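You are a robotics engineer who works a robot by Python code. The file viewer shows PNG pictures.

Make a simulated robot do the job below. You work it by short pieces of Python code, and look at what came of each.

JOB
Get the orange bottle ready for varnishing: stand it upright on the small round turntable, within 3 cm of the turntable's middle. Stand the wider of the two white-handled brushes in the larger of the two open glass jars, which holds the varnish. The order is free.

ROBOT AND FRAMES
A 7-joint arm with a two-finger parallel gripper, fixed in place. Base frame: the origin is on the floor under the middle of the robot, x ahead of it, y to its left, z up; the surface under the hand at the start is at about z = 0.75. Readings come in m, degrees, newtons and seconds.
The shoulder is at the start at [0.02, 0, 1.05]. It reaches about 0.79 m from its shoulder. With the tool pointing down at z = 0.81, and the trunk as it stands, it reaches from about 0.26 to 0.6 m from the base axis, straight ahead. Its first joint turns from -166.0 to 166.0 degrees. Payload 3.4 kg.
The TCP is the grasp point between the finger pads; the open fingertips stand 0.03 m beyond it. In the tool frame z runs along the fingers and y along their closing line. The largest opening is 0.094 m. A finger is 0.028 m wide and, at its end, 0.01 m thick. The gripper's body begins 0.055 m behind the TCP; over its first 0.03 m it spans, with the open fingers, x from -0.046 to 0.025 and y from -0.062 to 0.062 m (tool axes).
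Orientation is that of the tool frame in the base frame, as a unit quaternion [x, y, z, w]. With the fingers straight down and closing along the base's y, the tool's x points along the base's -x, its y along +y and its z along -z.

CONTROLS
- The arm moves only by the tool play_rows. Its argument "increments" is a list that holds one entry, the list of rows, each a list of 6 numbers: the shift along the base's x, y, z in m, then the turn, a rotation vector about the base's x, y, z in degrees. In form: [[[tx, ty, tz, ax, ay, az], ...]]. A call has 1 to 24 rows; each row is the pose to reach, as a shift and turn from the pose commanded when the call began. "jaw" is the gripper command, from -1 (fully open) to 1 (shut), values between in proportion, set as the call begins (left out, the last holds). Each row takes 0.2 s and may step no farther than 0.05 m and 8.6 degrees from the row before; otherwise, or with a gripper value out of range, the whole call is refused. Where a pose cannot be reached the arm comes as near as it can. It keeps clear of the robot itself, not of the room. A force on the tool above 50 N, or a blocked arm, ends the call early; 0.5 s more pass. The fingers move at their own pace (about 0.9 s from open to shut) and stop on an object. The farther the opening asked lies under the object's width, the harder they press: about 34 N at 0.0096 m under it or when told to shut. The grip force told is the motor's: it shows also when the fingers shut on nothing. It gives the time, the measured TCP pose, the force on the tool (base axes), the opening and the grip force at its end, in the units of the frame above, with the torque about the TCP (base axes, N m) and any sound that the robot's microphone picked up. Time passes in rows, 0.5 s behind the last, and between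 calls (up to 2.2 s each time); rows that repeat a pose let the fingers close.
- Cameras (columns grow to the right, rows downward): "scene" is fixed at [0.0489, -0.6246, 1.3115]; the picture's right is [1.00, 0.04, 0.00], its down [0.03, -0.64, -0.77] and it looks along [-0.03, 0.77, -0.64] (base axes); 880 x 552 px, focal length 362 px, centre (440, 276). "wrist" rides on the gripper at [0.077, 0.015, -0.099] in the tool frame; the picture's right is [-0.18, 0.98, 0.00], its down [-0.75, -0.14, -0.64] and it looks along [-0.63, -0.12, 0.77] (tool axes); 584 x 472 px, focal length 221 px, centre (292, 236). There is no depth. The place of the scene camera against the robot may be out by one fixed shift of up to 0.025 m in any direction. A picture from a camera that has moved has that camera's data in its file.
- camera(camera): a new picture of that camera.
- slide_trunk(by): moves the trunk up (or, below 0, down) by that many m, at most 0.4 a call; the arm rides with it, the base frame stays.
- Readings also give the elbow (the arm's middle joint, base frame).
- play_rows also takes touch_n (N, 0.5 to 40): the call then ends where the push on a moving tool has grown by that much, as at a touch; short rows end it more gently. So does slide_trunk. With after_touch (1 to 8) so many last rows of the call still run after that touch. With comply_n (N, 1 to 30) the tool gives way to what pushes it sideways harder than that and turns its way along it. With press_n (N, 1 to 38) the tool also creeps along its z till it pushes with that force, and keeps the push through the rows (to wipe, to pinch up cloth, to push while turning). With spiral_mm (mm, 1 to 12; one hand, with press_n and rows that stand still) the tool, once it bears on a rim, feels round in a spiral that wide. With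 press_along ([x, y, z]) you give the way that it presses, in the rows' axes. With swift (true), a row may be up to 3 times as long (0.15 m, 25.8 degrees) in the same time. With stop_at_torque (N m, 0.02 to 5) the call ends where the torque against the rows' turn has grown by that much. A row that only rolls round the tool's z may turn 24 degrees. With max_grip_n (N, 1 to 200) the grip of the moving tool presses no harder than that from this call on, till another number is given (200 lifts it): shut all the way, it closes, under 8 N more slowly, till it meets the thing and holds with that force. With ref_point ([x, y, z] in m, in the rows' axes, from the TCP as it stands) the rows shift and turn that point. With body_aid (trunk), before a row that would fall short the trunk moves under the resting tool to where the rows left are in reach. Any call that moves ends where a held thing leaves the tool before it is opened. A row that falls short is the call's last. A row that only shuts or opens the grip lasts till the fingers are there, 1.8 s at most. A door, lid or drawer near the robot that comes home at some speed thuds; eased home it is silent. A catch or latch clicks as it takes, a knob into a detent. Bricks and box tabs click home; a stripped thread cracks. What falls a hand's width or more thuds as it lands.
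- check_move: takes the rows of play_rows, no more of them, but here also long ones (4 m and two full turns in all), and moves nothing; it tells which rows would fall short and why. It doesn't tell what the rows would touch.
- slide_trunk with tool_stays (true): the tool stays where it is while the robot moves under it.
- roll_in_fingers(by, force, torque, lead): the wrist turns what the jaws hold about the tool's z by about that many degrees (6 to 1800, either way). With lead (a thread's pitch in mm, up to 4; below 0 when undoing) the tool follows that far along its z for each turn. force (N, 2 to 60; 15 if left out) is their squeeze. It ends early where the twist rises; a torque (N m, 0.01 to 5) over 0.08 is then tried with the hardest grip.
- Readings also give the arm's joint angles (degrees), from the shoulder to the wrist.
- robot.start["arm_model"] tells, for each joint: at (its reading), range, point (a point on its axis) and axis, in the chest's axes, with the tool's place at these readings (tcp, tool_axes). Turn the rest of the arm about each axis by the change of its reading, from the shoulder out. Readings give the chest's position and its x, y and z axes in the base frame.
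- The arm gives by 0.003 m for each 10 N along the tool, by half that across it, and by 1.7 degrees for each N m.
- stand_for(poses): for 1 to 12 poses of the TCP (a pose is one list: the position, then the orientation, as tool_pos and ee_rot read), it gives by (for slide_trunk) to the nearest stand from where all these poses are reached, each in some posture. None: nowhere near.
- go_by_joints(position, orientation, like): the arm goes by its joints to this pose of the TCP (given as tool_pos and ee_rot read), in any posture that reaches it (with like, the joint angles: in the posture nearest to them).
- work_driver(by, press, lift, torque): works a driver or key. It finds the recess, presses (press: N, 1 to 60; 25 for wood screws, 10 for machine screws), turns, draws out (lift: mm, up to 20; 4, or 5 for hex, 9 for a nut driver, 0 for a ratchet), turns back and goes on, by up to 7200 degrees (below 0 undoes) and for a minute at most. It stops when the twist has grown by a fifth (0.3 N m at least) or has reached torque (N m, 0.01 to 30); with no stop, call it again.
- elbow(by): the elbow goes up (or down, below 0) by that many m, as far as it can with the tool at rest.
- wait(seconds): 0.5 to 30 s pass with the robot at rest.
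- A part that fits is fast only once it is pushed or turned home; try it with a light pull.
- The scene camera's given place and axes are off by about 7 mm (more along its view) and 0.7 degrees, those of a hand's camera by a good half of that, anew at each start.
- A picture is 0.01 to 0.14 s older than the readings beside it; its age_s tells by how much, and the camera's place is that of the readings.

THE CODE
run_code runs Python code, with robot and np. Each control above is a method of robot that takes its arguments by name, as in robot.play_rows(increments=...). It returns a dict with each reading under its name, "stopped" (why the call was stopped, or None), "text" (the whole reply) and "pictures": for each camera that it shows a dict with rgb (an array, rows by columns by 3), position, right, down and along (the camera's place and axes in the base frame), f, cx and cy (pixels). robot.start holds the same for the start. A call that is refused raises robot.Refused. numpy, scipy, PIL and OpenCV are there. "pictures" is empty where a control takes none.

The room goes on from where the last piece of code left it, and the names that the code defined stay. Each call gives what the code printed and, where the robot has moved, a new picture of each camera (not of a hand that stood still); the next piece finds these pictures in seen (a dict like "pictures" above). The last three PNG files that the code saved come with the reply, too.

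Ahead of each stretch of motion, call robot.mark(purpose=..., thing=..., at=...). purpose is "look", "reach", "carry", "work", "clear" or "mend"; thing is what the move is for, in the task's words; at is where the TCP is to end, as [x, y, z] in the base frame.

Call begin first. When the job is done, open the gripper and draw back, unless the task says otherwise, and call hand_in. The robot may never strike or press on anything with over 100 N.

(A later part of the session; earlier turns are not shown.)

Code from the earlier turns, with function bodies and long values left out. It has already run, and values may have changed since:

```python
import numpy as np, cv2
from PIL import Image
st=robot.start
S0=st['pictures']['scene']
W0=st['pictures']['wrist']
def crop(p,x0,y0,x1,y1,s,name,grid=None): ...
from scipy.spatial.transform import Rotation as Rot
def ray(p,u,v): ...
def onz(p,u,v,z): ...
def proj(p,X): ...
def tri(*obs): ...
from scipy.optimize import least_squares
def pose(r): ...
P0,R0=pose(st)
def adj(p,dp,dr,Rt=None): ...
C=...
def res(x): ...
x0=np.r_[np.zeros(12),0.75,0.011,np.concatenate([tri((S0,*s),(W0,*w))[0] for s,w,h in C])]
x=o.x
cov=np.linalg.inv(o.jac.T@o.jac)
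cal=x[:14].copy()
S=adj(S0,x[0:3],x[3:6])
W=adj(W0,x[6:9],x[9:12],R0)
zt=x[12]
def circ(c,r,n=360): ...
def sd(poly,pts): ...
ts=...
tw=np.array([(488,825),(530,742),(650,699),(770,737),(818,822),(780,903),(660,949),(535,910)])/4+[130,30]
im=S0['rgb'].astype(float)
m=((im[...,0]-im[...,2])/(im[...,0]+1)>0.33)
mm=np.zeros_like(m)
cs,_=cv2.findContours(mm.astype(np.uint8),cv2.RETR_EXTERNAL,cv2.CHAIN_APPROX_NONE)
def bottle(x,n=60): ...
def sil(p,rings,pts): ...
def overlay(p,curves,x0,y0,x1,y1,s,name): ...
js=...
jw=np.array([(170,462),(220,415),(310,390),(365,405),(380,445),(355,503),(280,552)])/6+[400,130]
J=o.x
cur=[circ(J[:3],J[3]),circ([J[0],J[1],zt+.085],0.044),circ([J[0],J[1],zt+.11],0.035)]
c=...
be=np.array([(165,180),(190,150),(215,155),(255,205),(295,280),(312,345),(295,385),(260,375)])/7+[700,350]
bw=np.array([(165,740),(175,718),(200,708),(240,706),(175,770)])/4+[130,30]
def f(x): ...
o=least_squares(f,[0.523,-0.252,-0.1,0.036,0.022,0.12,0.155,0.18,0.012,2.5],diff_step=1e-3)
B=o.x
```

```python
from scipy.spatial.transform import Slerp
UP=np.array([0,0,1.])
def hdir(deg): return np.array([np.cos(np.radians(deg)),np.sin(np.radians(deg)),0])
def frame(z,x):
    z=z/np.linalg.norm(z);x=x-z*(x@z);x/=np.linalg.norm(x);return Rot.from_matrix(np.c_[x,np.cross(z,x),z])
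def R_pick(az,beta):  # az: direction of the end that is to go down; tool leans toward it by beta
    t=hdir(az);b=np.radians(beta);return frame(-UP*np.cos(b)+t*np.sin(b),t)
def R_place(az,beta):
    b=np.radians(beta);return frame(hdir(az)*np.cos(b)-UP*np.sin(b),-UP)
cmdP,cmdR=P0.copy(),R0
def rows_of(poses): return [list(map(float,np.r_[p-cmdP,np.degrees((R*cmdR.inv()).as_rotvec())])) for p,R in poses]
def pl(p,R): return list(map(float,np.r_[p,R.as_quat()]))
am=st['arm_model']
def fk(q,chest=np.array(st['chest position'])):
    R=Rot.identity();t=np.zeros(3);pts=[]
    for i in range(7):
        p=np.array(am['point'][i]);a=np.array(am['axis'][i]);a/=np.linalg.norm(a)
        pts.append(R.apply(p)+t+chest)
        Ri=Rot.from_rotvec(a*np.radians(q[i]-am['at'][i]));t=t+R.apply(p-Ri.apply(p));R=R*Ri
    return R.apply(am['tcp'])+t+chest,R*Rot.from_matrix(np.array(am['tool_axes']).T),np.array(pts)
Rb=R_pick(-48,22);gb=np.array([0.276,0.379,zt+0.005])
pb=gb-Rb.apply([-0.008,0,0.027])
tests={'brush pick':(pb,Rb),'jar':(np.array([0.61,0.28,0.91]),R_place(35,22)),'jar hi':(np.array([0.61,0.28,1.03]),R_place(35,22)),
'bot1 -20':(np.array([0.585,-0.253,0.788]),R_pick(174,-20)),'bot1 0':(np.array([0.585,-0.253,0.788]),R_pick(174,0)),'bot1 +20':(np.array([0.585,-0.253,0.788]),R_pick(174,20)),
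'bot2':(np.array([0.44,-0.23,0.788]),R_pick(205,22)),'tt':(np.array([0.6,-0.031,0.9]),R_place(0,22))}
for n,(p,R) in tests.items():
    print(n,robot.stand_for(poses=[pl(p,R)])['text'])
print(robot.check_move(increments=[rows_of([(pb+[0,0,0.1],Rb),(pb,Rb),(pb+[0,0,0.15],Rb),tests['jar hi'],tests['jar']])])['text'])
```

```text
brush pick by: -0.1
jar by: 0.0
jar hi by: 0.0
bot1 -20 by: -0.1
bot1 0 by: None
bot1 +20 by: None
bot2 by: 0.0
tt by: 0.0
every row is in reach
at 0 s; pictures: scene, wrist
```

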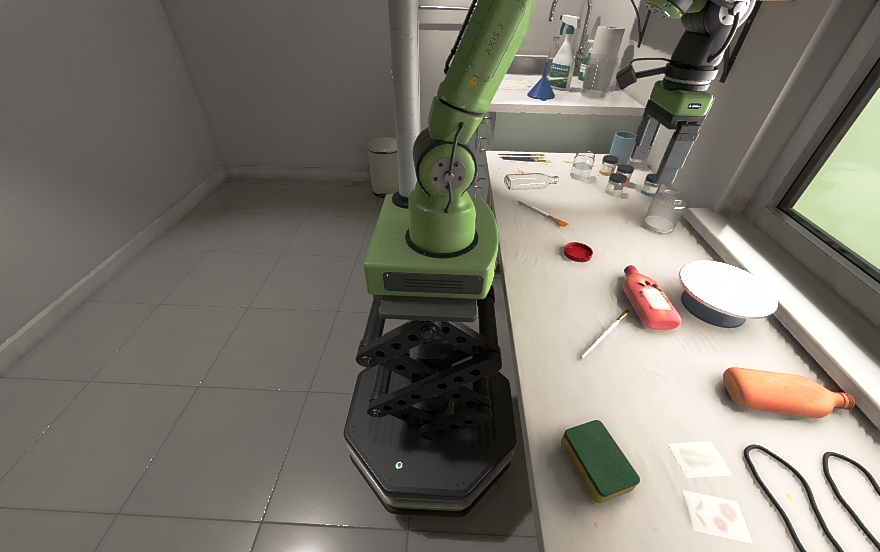

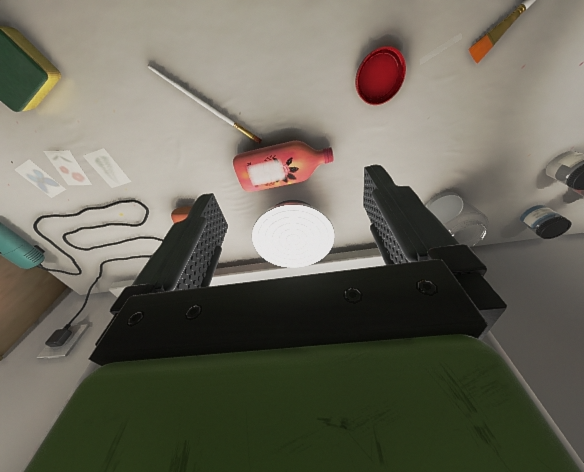

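```python
def ik_path(q,poses,chest=np.array(st['chest position'])):
    q=np.array(q,float);lo,hi=np.array(am['range']).T;out=[]
    for p,R in poses:
        p0,Ra,_=fk(q,chest);sl=Slerp([0,1],Rot.concatenate([Ra,R]))
        for s in np.linspace(0,1,9)[1:]:
            pt=p0+(p-p0)*s;Rt=sl(s);q0=q.copy()
            def f(q):
                a,b,_=fk(q,chest);return np.r_[(a-pt)*1000,np.degrees((b*Rt.inv()).as_rotvec())*3,(q-q0)*0.03]
            o=least_squares(f,np.clip(q0,lo+.01,hi-.01),bounds=(lo,hi));q=o.x
        out.append((np.round(q),np.round(np.linalg.norm(o.fun[:6]),1),fk(q,chest)[2][[3,5]].round(3).tolist()))
    return out
for r in ik_path(st['joint angles'],[(pb+[0,0,0.1],Rb),(pb,Rb),(pb+[0,0,0.15],Rb),tests['jar hi'],tests['jar']]):print(r)
for b in (-20,-25,-30):
    seq=[(np.array([0.54,-0.248,0.88]),R_pick(174,b)),(np.array([0.58,-0.253,0.788]),R_pick(174,b)),(np.array([0.42,-0.24,0.788]),R_pick(205,b)),tests['bot2'],(np.array([0.46,-0.2,0.95]),R_pick(205,22)),tests['tt']]
    print(b,robot.check_move(increments=[rows_of(seq)])['text'])
for r in ik_path(st['joint angles'],seq):print(r)
```

```text
(array([-76.,  53., -16.,  82.,  13.,  55., -77.]), np.float64(0.0), [[0.095, 0.265, 1.218], [0.223, 0.438, 1.075]])
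(array([-74.,  65., -12.,  80.,  12.,  45., -72.]), np.float64(0.0), [[0.111, 0.291, 1.156], [0.223, 0.438, 0.975]])
(array([-78.,  48., -18.,  80.,  14.,  62., -80.]), np.float64(0.0), [[0.086, 0.252, 1.24], [0.223, 0.438, 1.125]])
(array([-19.,  45.,   1.,  86., -15., -18., -11.]), np.float64(0.0), [[0.26, 0.081, 1.25], [0.454, 0.171, 1.107]])
(array([-19.,  60.,   0.,  86., -18., -32., -16.]), np.float64(0.0), [[0.301, 0.094, 1.179], [0.454, 0.171, 0.987]])
-20 every row is in reach
-25 every row is in reach
-30 every row is in reach
(array([ 24.,  54., -15.,  82., -25.,  15., -11.]), np.float64(0.0), [[0.271, -0.123, 1.212], [0.438, -0.237, 1.058]])
(array([ 25.,  71., -12.,  64., -22.,  14.,  -9.]), np.float64(0.0), [[0.303, -0.14, 1.121], [0.478, -0.242, 0.966]])
(array([ 35.,  62., -23.,  98., -48.,   6., -57.]), np.float64(0.0), [[0.256, -0.183, 1.174], [0.327, -0.283, 0.966]])
(array([ 12.,  73., -28.,  61., -21.,  62., -32.]), np.float64(0.0), [[0.326, -0.084, 1.115], [0.51, -0.197, 0.978]])
(array([ 12.,  57., -23.,  54., -21.,  84., -31.]), np.float64(0.0), [[0.299, -0.071, 1.197], [0.53, -0.168, 1.14]])
(array([  2.,  54.,  -7., 108., -11., -50.,  -6.]), np.float64(0.0), [[0.301, -0.012, 1.21], [0.41, -0.031, 0.977]])
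at 0 s; pictures: scene, wrist
```

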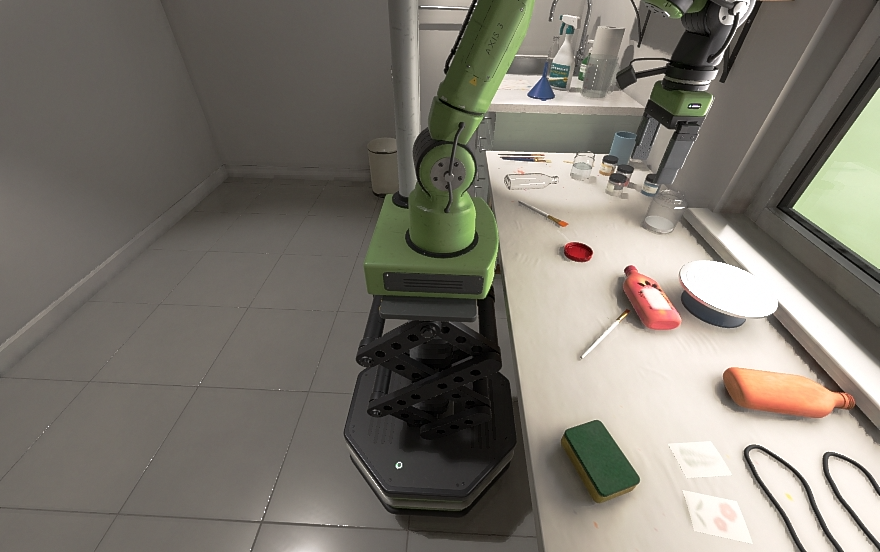

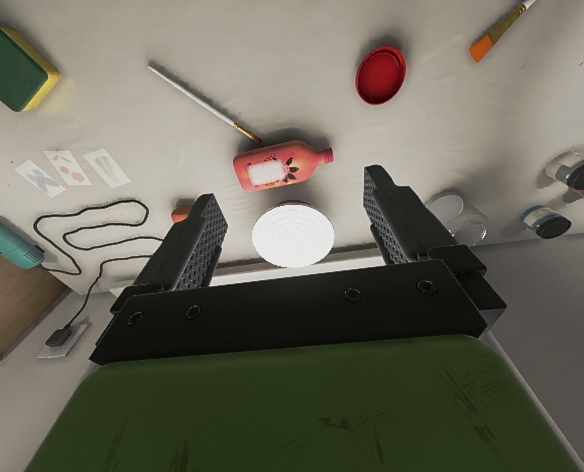

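```python
from scipy.ndimage import gaussian_filter1d
def path(wps,v=0.035,w=7.5,smooth=0.05,nmin=3):
    P=np.array([cmdP]+[p for p,_ in wps]);Rs=Rot.concatenate([cmdR]+[R for _,R in wps])
    c=[max(np.linalg.norm(P[i+1]-P[i])/v,np.degrees((Rs[i+1]*Rs[i].inv()).magnitude())/w,1e-3) for i in range(len(wps))]
    T=np.r_[0,np.cumsum(c)];N=401;t=np.linspace(0,T[-1],N);t[-1]=T[-1]
    p=np.c_[[np.interp(t,T,P[:,k]) for k in range(3)]].T;q=Slerp(T,Rs)(t).as_quat()
    for i in range(1,N):
        if q[i]@q[i-1]<0:q[i]*=-1
    X=np.c_[p,q]
    if len(wps)>1 and smooth:
        E=np.r_[2*X[0]-X[:0:-1],X,2*X[-1]-X[-2::-1]];X=gaussian_filter1d(E,smooth*N,axis=0)[N-1:2*N-1]
    n=max(nmin,int(np.ceil(T[-1]+1.3)))
    sp=np.minimum(1,np.minimum(np.arange(n)+1,n-np.arange(n))/2.3);s=np.cumsum(sp)/sp.sum()
    Y=np.c_[[np.interp(s*(N-1),np.arange(N),X[:,k]) for k in range(7)]].T
    out=[(y[:3],Rot.from_quat(y[3:])) for y in Y];out[-1]=(np.array(wps[-1][0],float),wps[-1][1]);return out
def show(r): print({k:r[k] for k in('stopped','tool_pos','ee_rot','force','wrist_torque','width','grasp_force','joint angles','elbow')}); print([l for l in r['text'].split('\n') if l.split(':')[0] not in st])
def play(poses,**kw):
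    global cmdP,cmdR,last
    assert len(poses)<=24,len(poses)
    r=robot.play_rows(increments=[rows_of(poses)],**kw);last=r;show(r)
    if r['stopped']: cmdP,cmdR=pose(r)
    else: cmdP,cmdR=poses[-1][0].copy(),poses[-1][1]
    p,R=pose(r);print('err',p-poses[-1][0],np.degrees((R*poses[-1][1].inv()).as_rotvec()))
    return r
pre=pb+[0,0,0.075]
ps=path([(pre,Rb)]);print(len(ps))
robot.mark(purpose='reach',thing='the wider white-handled brush',at=list(map(float,pre)))
r1=play(ps,jaw=0.0)
```

```text
20
{'stopped': None, 'tool_pos': [0.2736, 0.3816, 0.8628], 'ee_rot': [0.897, -0.4, 0.173, 0.076], 'force': [0.2, 0.5, 0.0], 'wrist_torque': [0.04, -0.01, -0.01], 'width': 0.0472, 'grasp_force': 0.1, 'joint angles': [-74.7, 54.4, -12.3, 82.7, 15.9, 51.6, -77.1], 'elbow': [0.1006, 0.2672, 1.2121]}
["joints allow a turn about the tool's z of: [280.0, -150.0]"]
err [-0.0006  0.0006  0.0028] [ 0.2422  0.0595 -0.0443]
at 5 s; pictures: scene, wrist
```

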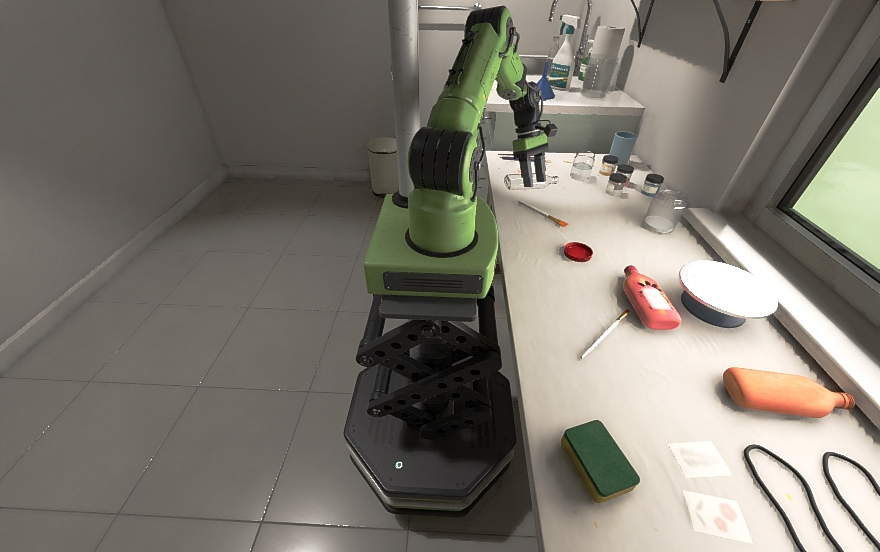

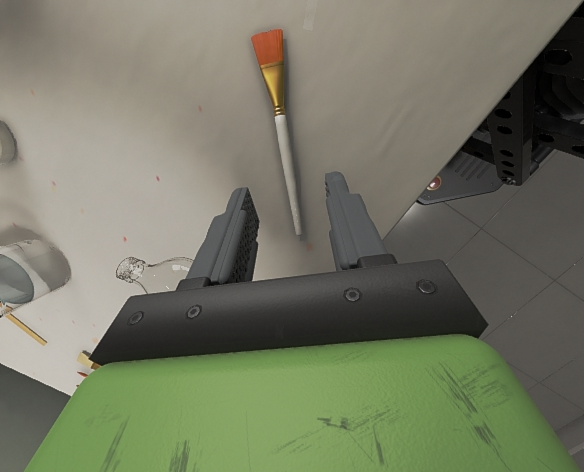

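```python
rr=robot.camera(camera='wrist');print(rr['text']);W1r=rr['pictures']['wrist'];S1r=seen['scene']
print(W1r['position'],seen['wrist']['position'],r1['pictures'].keys())
def wadj(p,R): return adj(p,cal[6:9],cal[9:12],R)
def sadj(p): return adj(p,cal[0:3],cal[3:6])
R1=pose(r1)[1];W1=wadj(W1r,R1)
crop(W1r,180,10,400,280,4,'a.png',20)
crop(S1r,495,120,585,235,9,'b.png',10)
crop(S1r,560,130,700,245,8,'c.png',10)
for n,s,w in[('end',(518.2,201.2),(298.5,234.5)),('fer',(547.8,216.2),(280.5,115)),('tip',(566,225.5),(266.5,32)),('spot',(512.5,201.4),(309,246))]:
    print(n,tri((S,*s),(W1,*w)),onz(W1,*w,zt+0.005))
print(tri((W,473,56.2),(W1,266.5,32)))
```

```text
taken
[0.2865 0.3464 0.9819] [0.2865 0.3464 0.9819] dict_keys([])
end (array([0.2511, 0.4145, 0.7544]), [array([0.6, 0.3]), array([1.2, 1.6])]) [0.2535 0.4129 0.7569]
fer (array([0.3267, 0.3271, 0.7556]), [array([ 0.5, -0. ]), array([1.3, 1.3])]) [0.328  0.3269 0.7569]
tip (array([0.3692, 0.2806, 0.7543]), [array([ 0.3, -0.1]), array([0.9, 1. ])]) [0.3692 0.2812 0.7569]
spot (array([0.2341, 0.4205, 0.75  ]), [array([0.5, 0.2]), array([0.9, 1.3])]) [0.2372 0.4176 0.7569]
(array([0.3696, 0.2796, 0.7523]), [array([0.1, 1.1]), array([1.5, 0.7])])
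at 5 s; pictures: a.png, b.png, c.png
```

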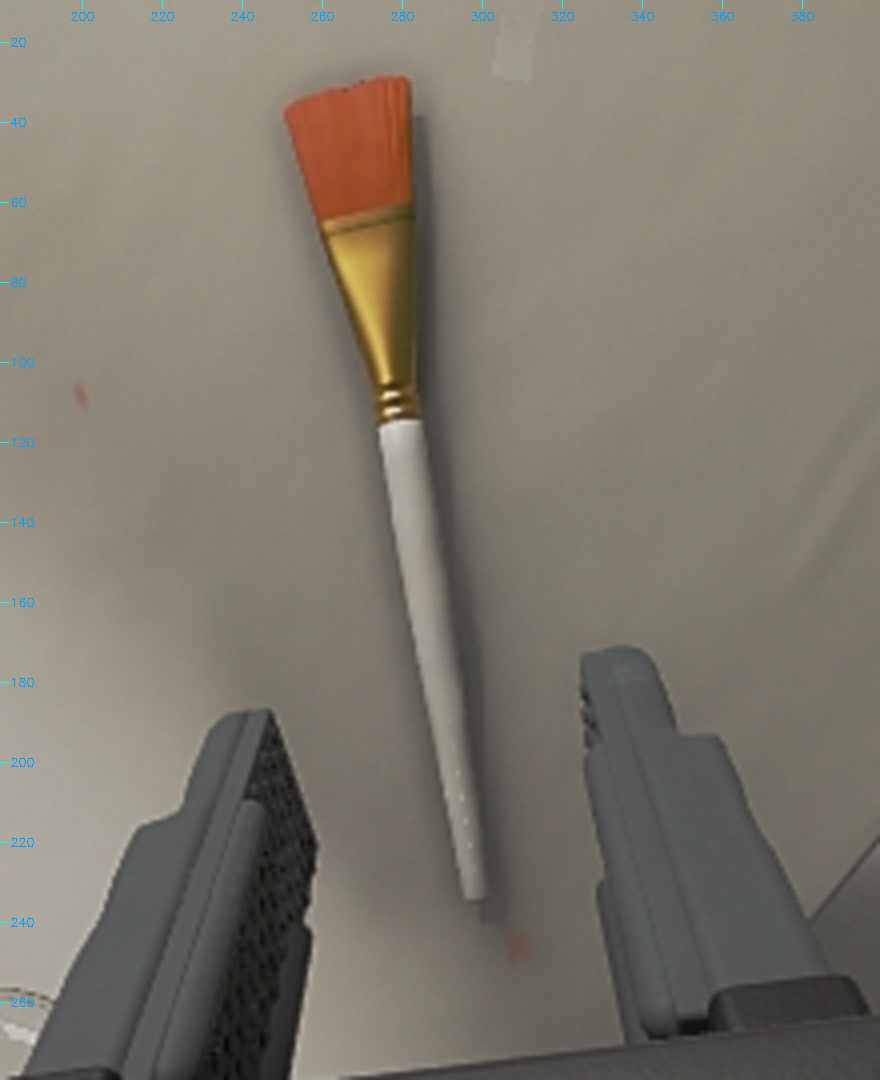

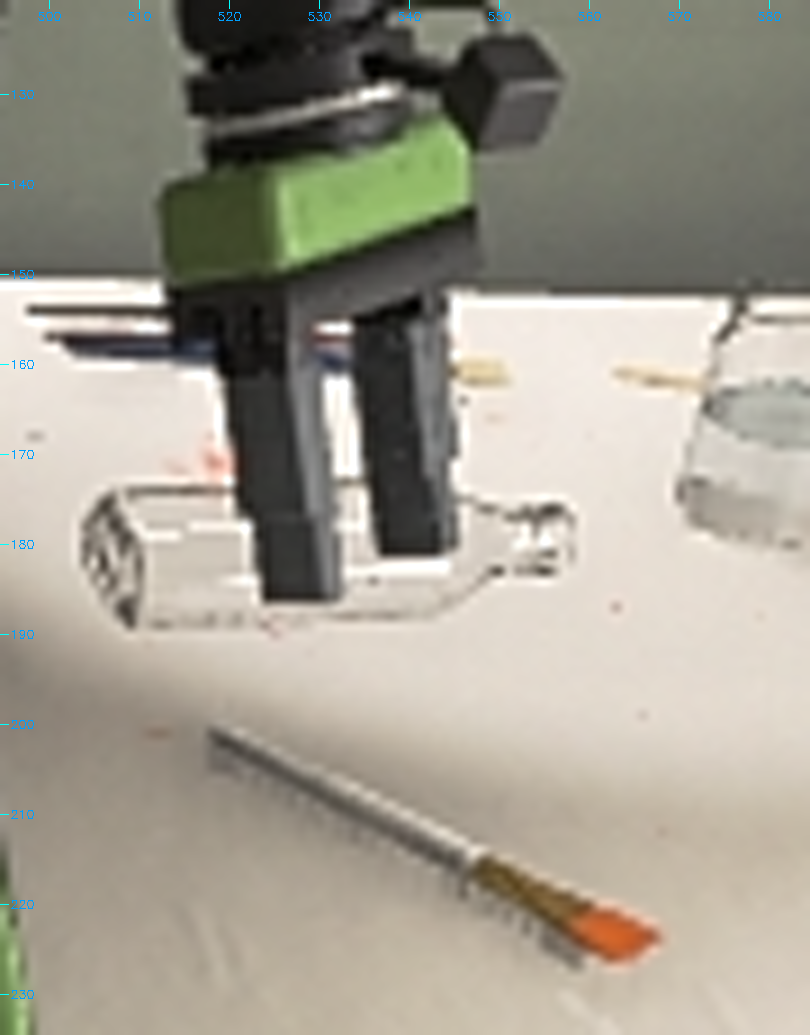

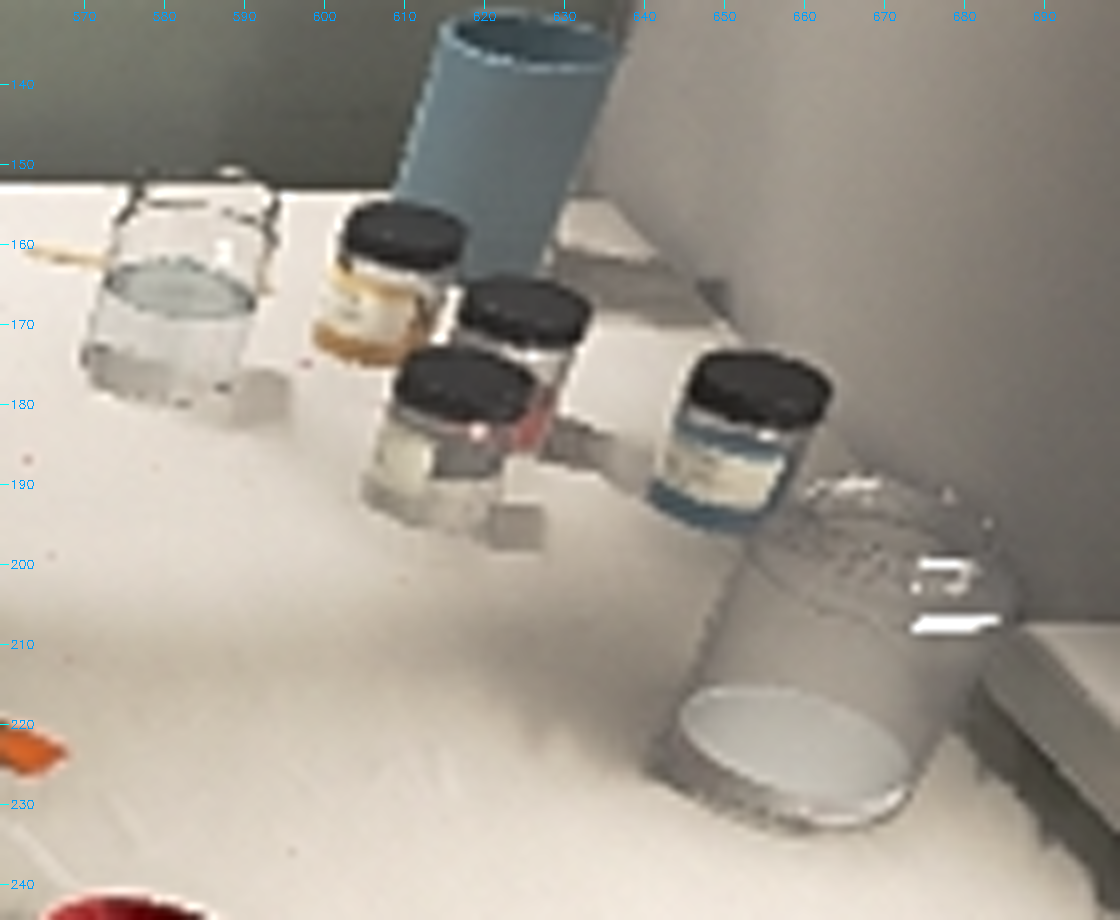

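```python
Rb=R_pick(-48.9,18);gb=np.array([0.2836,0.378,0.751+0.0045])
pb=gb-Rb.apply([-0.007,0,0.028]);ztouch=0.751-Rb.apply([-0.013,0,0.03])[2];print(pb,ztouch)
a=np.r_[pb[:2],ztouch+0.005]
ps=path([(a,Rb)],v=0.02)+[(a-[0,0,0.001*i],Rb) for i in range(1,10)]
ps.append((ps[-1][0]+[0,0,0.0012],Rb))
robot.mark(purpose='reach',thing='the wider white-handled brush',at=[float(pb[0]),float(pb[1]),float(ztouch+0.001)])
r2=play(ps,jaw=0.3,touch_n=3,after_touch=1)
```

```text
[0.2823 0.3795 0.7843] 0.7835489164157289
{'stopped': "stopped in row 15: the force on the tool changed by as much as was asked; the commanded pose now lies on the row's line, as far along as the tool got", 'tool_pos': [0.2811, 0.3802, 0.7831], 'ee_rot': [0.9, -0.409, 0.14, 0.062], 'force': [0.2, 0.4, 2.5], 'wrist_torque': [-0.02, 0.01, 0.04], 'width': 0.0332, 'grasp_force': 0.1, 'joint angles': [-69.3, 62.9, -8.3, 82.3, 11.8, 41.5, -73.4], 'elbow': [0.1309, 0.2812, 1.1655]}
["joints allow a turn about the tool's z of: [280.0, -150.0]", "stopped in row 15: the force on the tool changed by as much as was asked; the commanded pose now lies on the row's line, as far along as the tool got"]
err [-0.0012  0.0007  0.0024] [0.4055 0.1321 0.0481]
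at 11 s; pictures: scene, wrist
```

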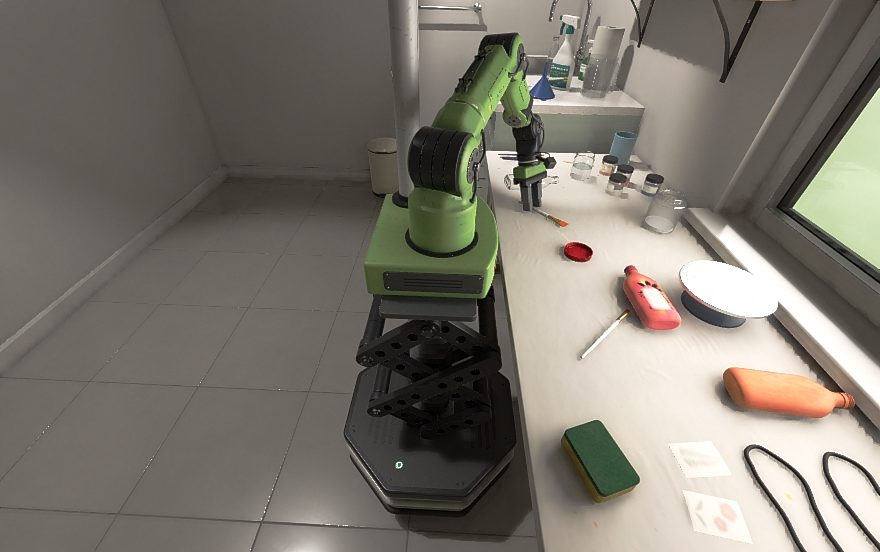

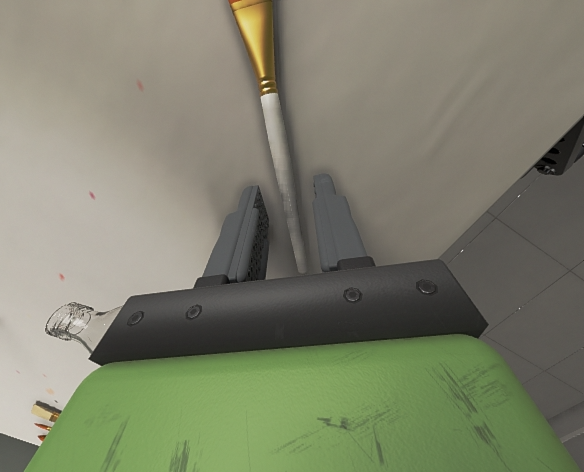

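```python
zt=0.7505
cmdP=np.r_[pb[:2],0.782];cmdR=Rb
r3=play([(cmdP+[0,0,0.001],Rb)]*6,jaw=1,max_grip_n=25)
```

```text
{'stopped': None, 'tool_pos': [0.2842, 0.3796, 0.7842], 'ee_rot': [0.899, -0.409, 0.143, 0.064], 'force': [-0.4, 0.9, -0.5], 'wrist_torque': [0.01, 0.02, 0.01], 'width': 0.0081, 'grasp_force': 24.3, 'joint angles': [-69.5, 62.9, -8.5, 82.0, 12.0, 42.0, -73.5], 'elbow': [0.1309, 0.2812, 1.1655]}
['mean force: [0.01, 0.23, 0.02]', "joints allow a turn about the tool's z of: [280.0, -150.0]"]
err [0.0019 0.0001 0.0012] [ 0.0516 -0.0996 -0.0091]
at 12 s; pictures: scene, wrist
```

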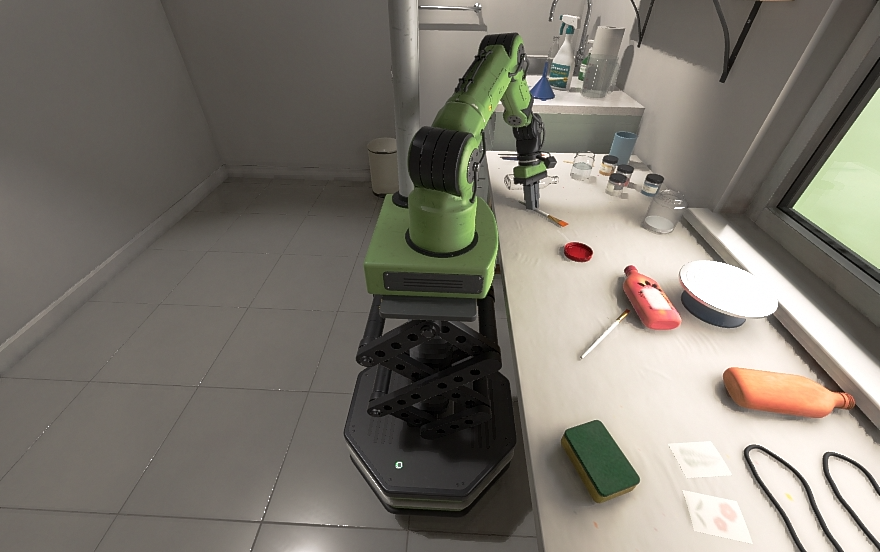

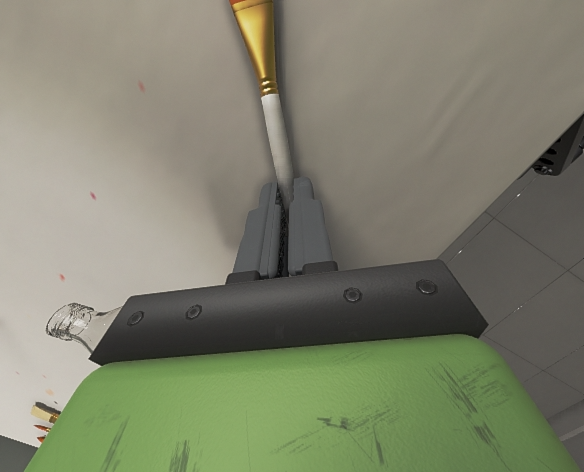

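```python
P3,R3=pose(r3)
tipT=R3.inv().apply(np.array([0.3692,0.2806,0.754])-P3);endT=R3.inv().apply(np.array([0.2515,0.4142,0.7555])-P3);print(tipT,endT)
def onx(p,u,v,x):
    o,d=ray(p,u,v);return o+d*(x-o[0])/d[0]
bb=onx(S,722,81,0.78);print(bb,onx(S,756,0,0.78))
o,d=ray(S,712,0);print(o+d*(bb[1]-o[1])/d[1])
Rj=R_place(35,18);jar=np.array([0.634,0.297,zt])
pj=jar+[0,0,0.125]-Rj.apply(tipT);print(pj)
sl=Slerp([0,1],Rot.concatenate([Rb,Rj]))
ps=path([(cmdP+[0.0,0,0.06],Rb),(np.array([0.45,0.32,1.01]),sl(0.6)),(pj,Rj)],w=7.8)
print(len(ps))
for p,R in ps:print(p,p+R.apply(tipT),p+R.apply([0,0,-0.205]))
print(robot.check_move(increments=[rows_of(ps)])['text'])
```

```text
[0.1147 0.0011 0.0691] [-0.0541  0.002   0.0126]
[0.78   0.5361 1.0798] [0.78   0.5479 1.2587]
[0.6667 0.5361 1.2578]
[0.6098 0.2788 1.006 ]
19
[0.2828 0.3793 0.7977] [0.3675 0.2802 0.7672] [0.2411 0.4266 0.9928]
[0.2855 0.3784 0.8253] [0.3691 0.2787 0.7933] [0.2441 0.4229 1.0211]
[0.2949 0.375  0.8509] [0.3744 0.2738 0.8136] [0.2538 0.4099 1.0487]
[0.3104 0.3695 0.8705] [0.3831 0.2669 0.8245] [0.2689 0.3884 1.0704]
[0.3278 0.3634 0.8883] [0.3929 0.2607 0.8321] [0.2845 0.3643 1.0886]
[0.3454 0.3571 0.9058] [0.403  0.2561 0.8394] [0.2988 0.3401 1.1047]
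[0.3629 0.3509 0.9233] [0.4135 0.2532 0.8469] [0.3117 0.3164 1.1188]
[0.3805 0.3446 0.9408] [0.4244 0.2519 0.8547] [0.3232 0.2937 1.131 ]
[0.3981 0.3384 0.9583] [0.436  0.2522 0.8631] [0.3336 0.2722 1.1413]
[0.4158 0.3322 0.9758] [0.4482 0.2539 0.8721] [0.343  0.2522 1.15  ]
[0.4338 0.3259 0.9922] [0.4617 0.2568 0.8809] [0.3518 0.2339 1.1561]
[0.4538 0.3196 1.004 ] [0.478  0.2608 0.8862] [0.3618 0.2176 1.1562]
[0.4768 0.3132 1.0084] [0.4983 0.2656 0.8851] [0.3743 0.2032 1.1478]
[0.5016 0.3067 1.0086] [0.5214 0.271  0.8811] [0.3882 0.1912 1.1344]
[0.5267 0.3002 1.0081] [0.5458 0.2769 0.8776] [0.4023 0.1815 1.1196]
[0.5519 0.2937 1.0074] [0.5713 0.2831 0.8753] [0.4164 0.1742 1.1043]
[0.577  0.2872 1.0068] [0.5979 0.2893 0.8745] [0.4307 0.1695 1.089 ]
[0.5989 0.2816 1.0062] [0.6218 0.2945 0.8749] [0.4435 0.1673 1.0758]
[0.6098 0.2788 1.006 ] [0.634  0.297  0.8755] [0.4501 0.1669 1.0693]
every row is in reach
at 12 s; pictures: scene, wrist
```

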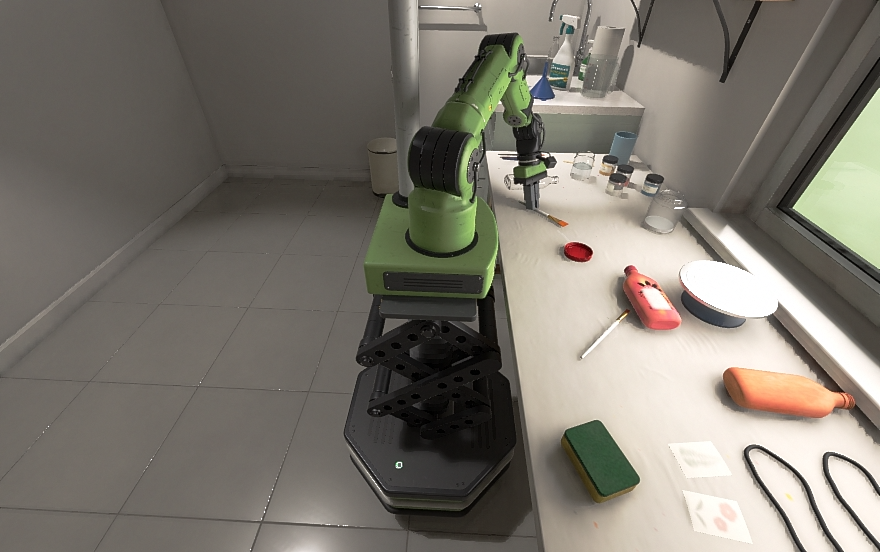

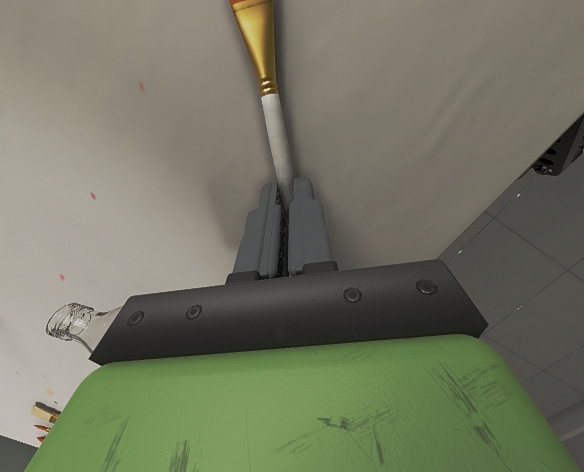

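```python
pj=jar+[0,0,0.135]-Rj.apply(tipT)
ps=path([(cmdP+[0.0,0,0.06],Rb),(np.array([0.45,0.32,1.015]),sl(0.6)),(pj,Rj)],v=0.03,w=7.5)
robot.mark(purpose='carry',thing='the wider white-handled brush',at=list(map(float,pj)))
r4=play(ps)
```

```text
{'stopped': None, 'tool_pos': [0.6094, 0.2786, 1.0164], 'ee_rot': [-0.243, 0.771, 0.178, 0.56], 'force': [1.0, 0.0, 0.0], 'wrist_torque': [0.01, 0.01, 0.04], 'width': 0.008, 'grasp_force': 23.8, 'joint angles': [-16.6, 47.2, 3.4, 89.7, -16.5, -26.9, -15.0], 'elbow': [0.2711, 0.0749, 1.2415]}
["joints allow a turn about the tool's z of: [280.0, -310.0]"]
err [-0.0004 -0.0002  0.0004] [0.1237 0.055  0.0837]
at 16 s; pictures: scene, wrist
```

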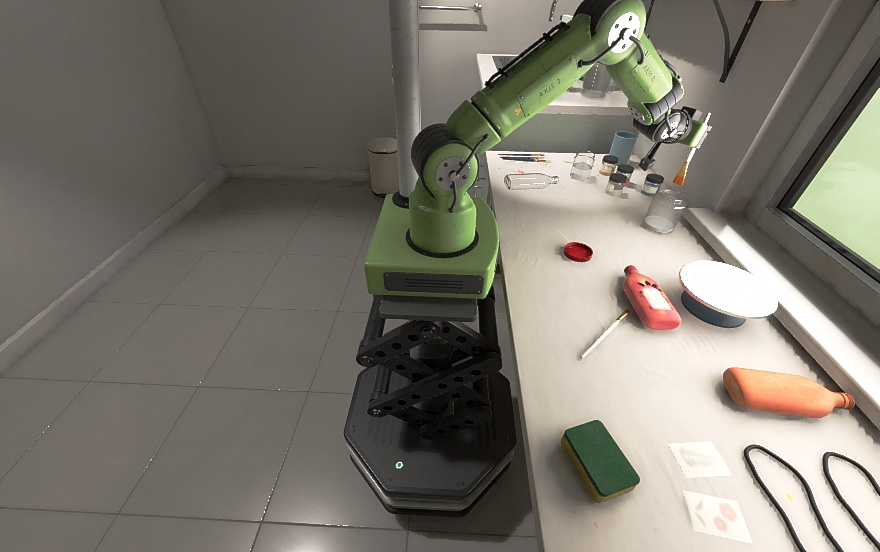

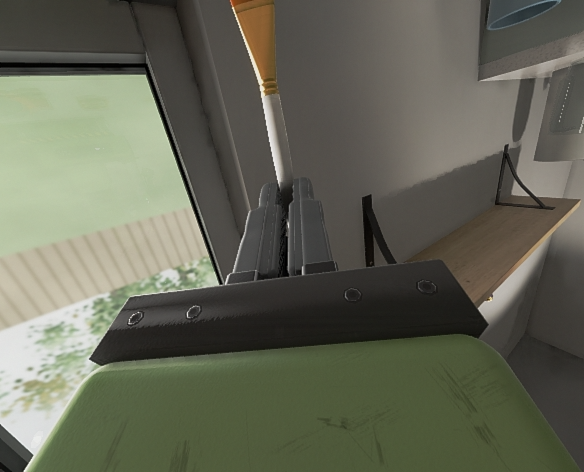

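```python
P4,R4=pose(r4);S4=sadj(seen['scene'])
cur=[circ(J[:3],J[3]),circ([J[0],J[1],zt+.097],0.032),np.array([P4+R4.apply(tipT),P4+R4.apply(endT)]),np.array([jar,jar+[0,0,.1]])]
overlay(S4,cur,620,100,730,245,8,'a.png')
overlay(W,cur[:2],415,180,500,260,10,'b.png')
```

```text
at 16 s; pictures: a.png, b.png
```

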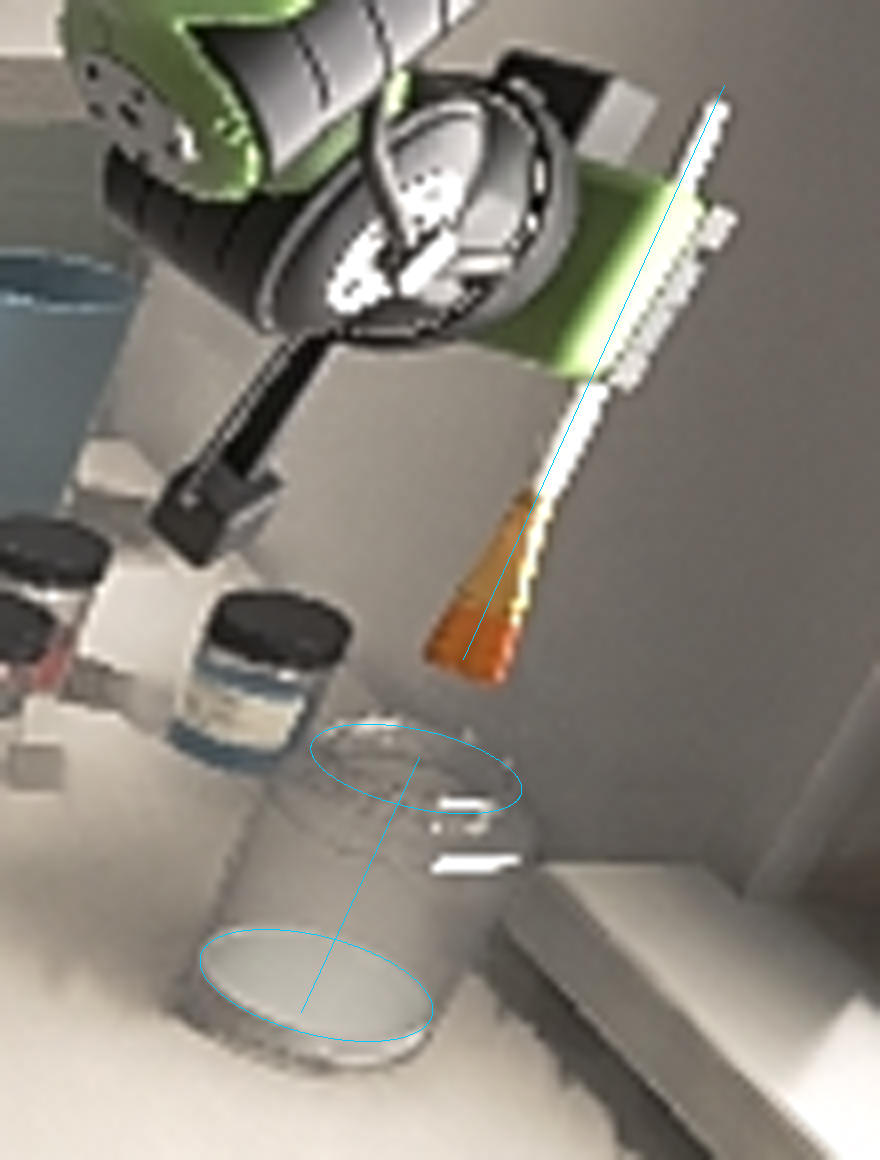

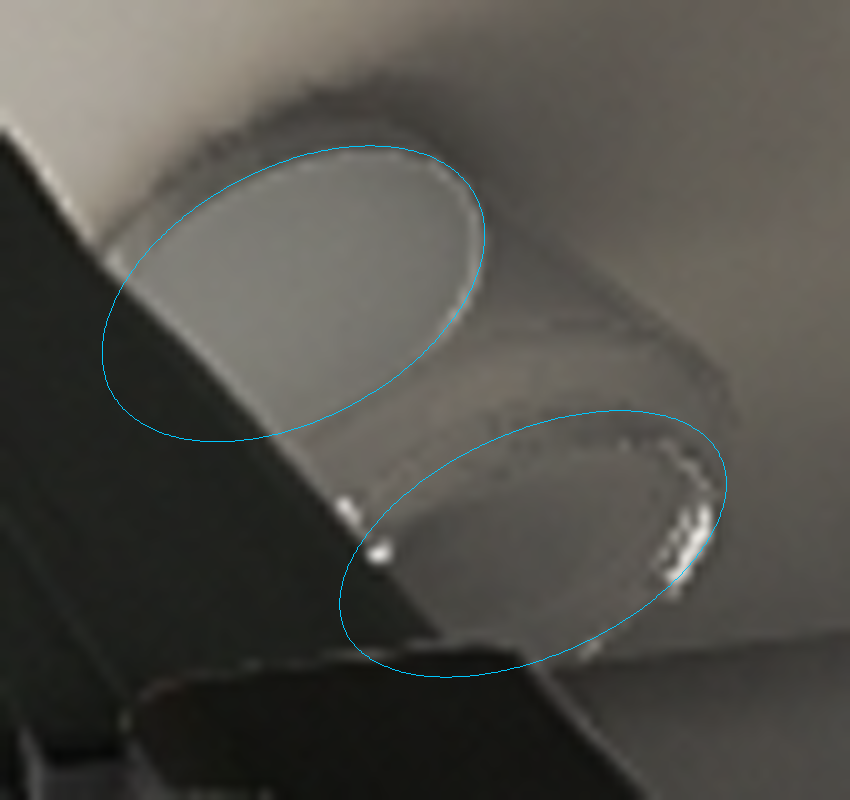

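```python
Rj2=R_place(35,24);pj2=jar+[0,0,0.028]-hdir(35)*0.002-Rj2.apply(tipT)
ps=path([(jar+[0,0,0.08]-Rj.apply(tipT),Rj),(pj2,Rj2)],v=0.013)
robot.mark(purpose='carry',thing='the wider white-handled brush',at=list(map(float,pj2)))
r5=play(ps)
```

```text
{'stopped': None, 'tool_pos': [0.62, 0.2868, 0.912], 'ee_rot': [-0.253, 0.798, 0.165, 0.522], 'force': [0.1, -0.3, -0.8], 'wrist_torque': [-0.01, -0.01, 0.01], 'width': 0.008, 'grasp_force': 23.7, 'joint angles': [-17.8, 60.7, 3.1, 82.4, -15.0, -27.3, -16.0], 'elbow': [0.2996, 0.0915, 1.1808]}
["joints allow a turn about the tool's z of: [280.0, -290.0]"]
err [0.0005 0.0013 0.0006] [ 0.1731 -0.3255  0.1522]
at 19 s; pictures: scene, wrist
```

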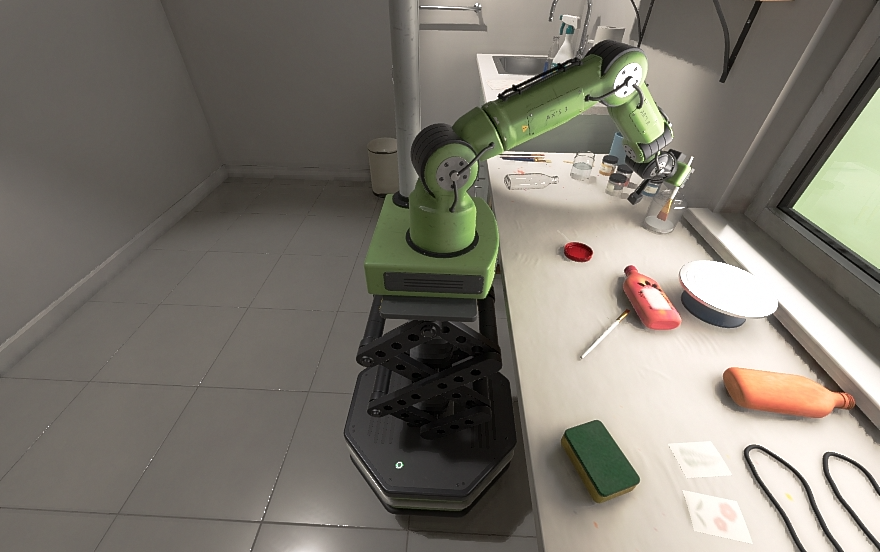

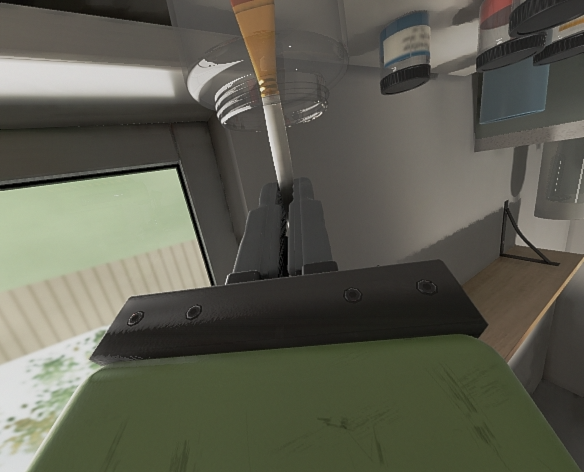

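```python
P5,R5=pose(r5);W5=wadj(seen['wrist'],R5)
overlay(W5,[circ([J[0],J[1],zt+.097],0.032),circ([J[0],J[1],zt+.075],0.041)],170,0,370,160,6,'a.png')
```

```text
at 19 s; pictures: a.png
```

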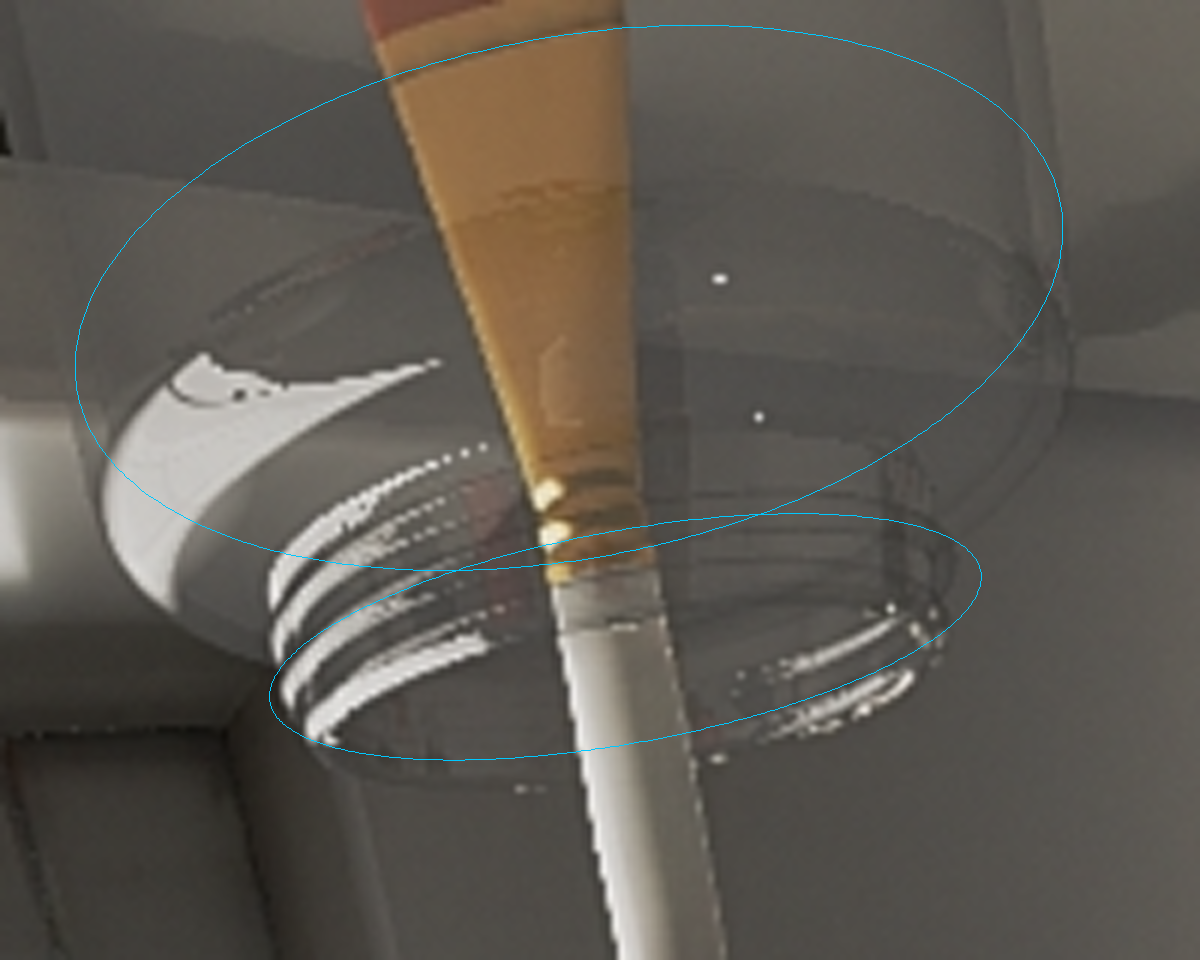

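```python
Rj3=R_place(35,28.5);a=jar+[0,0,0.013]-Rj3.apply(tipT)
ps=path([(a,Rj3)],v=0.006,w=2)+[(a-[0,0,0.001*i],Rj3) for i in range(1,11)]
robot.mark(purpose='carry',thing='the wider white-handled brush',at=list(map(float,a-[0,0,0.008])))
r6=play(ps,touch_n=2)
P6,R6=pose(r6);print(P6+R6.apply(tipT))
```

```text
{'stopped': "stopped in row 15: the force on the tool changed by as much as was asked; the commanded pose now lies on the row's line, as far along as the tool got", 'tool_pos': [0.6308, 0.2935, 0.8898], 'ee_rot': [-0.258, 0.818, 0.154, 0.491], 'force': [-0.4, -0.5, 0.3], 'wrist_torque': [-0.03, -0.01, 0.01], 'width': 0.0083, 'grasp_force': 23.6, 'joint angles': [-18.8, 64.1, 3.2, 75.4, -12.3, -19.7, -13.9], 'elbow': [0.3068, 0.0993, 1.1585]}
["joints allow a turn about the tool's z of: [290.0, -290.0]", "stopped in row 15: the force on the tool changed by as much as was asked; the commanded pose now lies on the row's line, as far along as the tool got"]
err [0.0011 0.0008 0.0025] [ 0.1761 -0.3926 -0.0373]
[0.636  0.2982 0.7561]
at 23 s; pictures: scene, wrist
```

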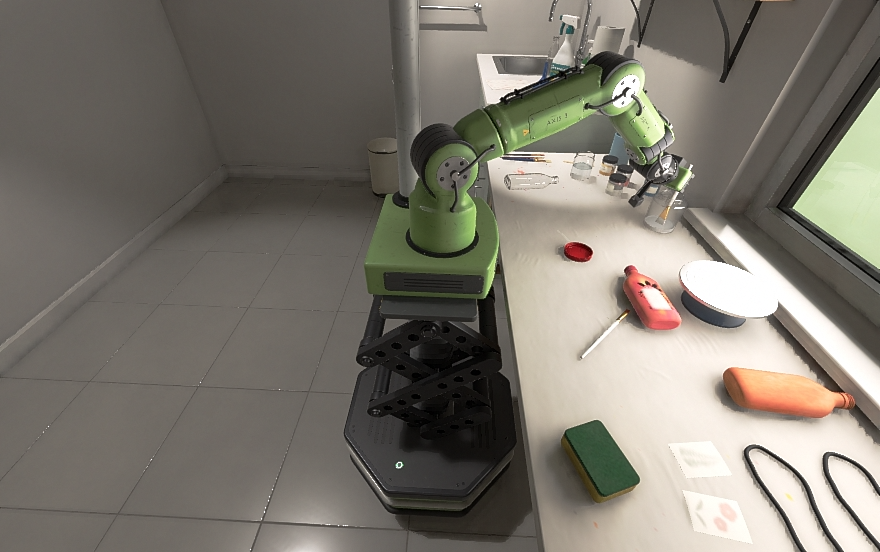

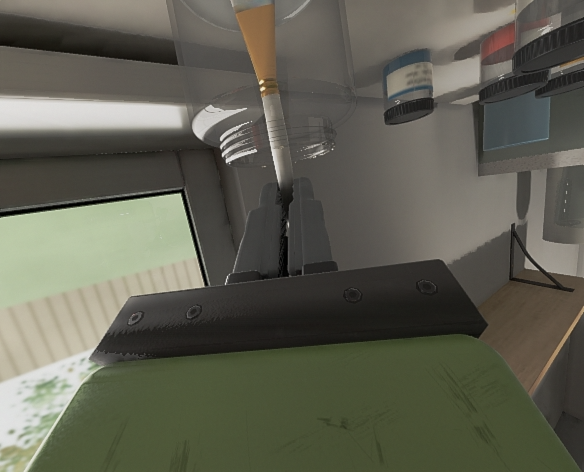

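```python
cmdP=np.r_[a[:2],0.8893];cmdR=Rj3
back=cmdP+Rj3.apply([0,0,-0.07])
robot.mark(purpose='clear',thing='the wider white-handled brush',at=list(map(float,back)))
r7=play([(cmdP.copy(),Rj3)]*4+path([(back,Rj3)],v=0.025),jaw=-1)
```

```text
{'stopped': None, 'tool_pos': [0.5781, 0.2577, 0.9236], 'ee_rot': [-0.258, 0.82, 0.152, 0.488], 'force': [-0.1, 0.5, 0.3], 'wrist_torque': [-0.01, -0.05, 0.0], 'width': 0.0939, 'grasp_force': 0.1, 'joint angles': [-16.5, 51.8, 2.3, 96.8, -15.9, -27.8, -17.5], 'elbow': [0.2809, 0.0811, 1.2211]}
["joints allow a turn about the tool's z of: [270.0, -260.0]"]
err [-0.0012  0.0003  0.0009] [-0.1358 -0.0584 -0.1554]
at 26 s; pictures: scene, wrist
```

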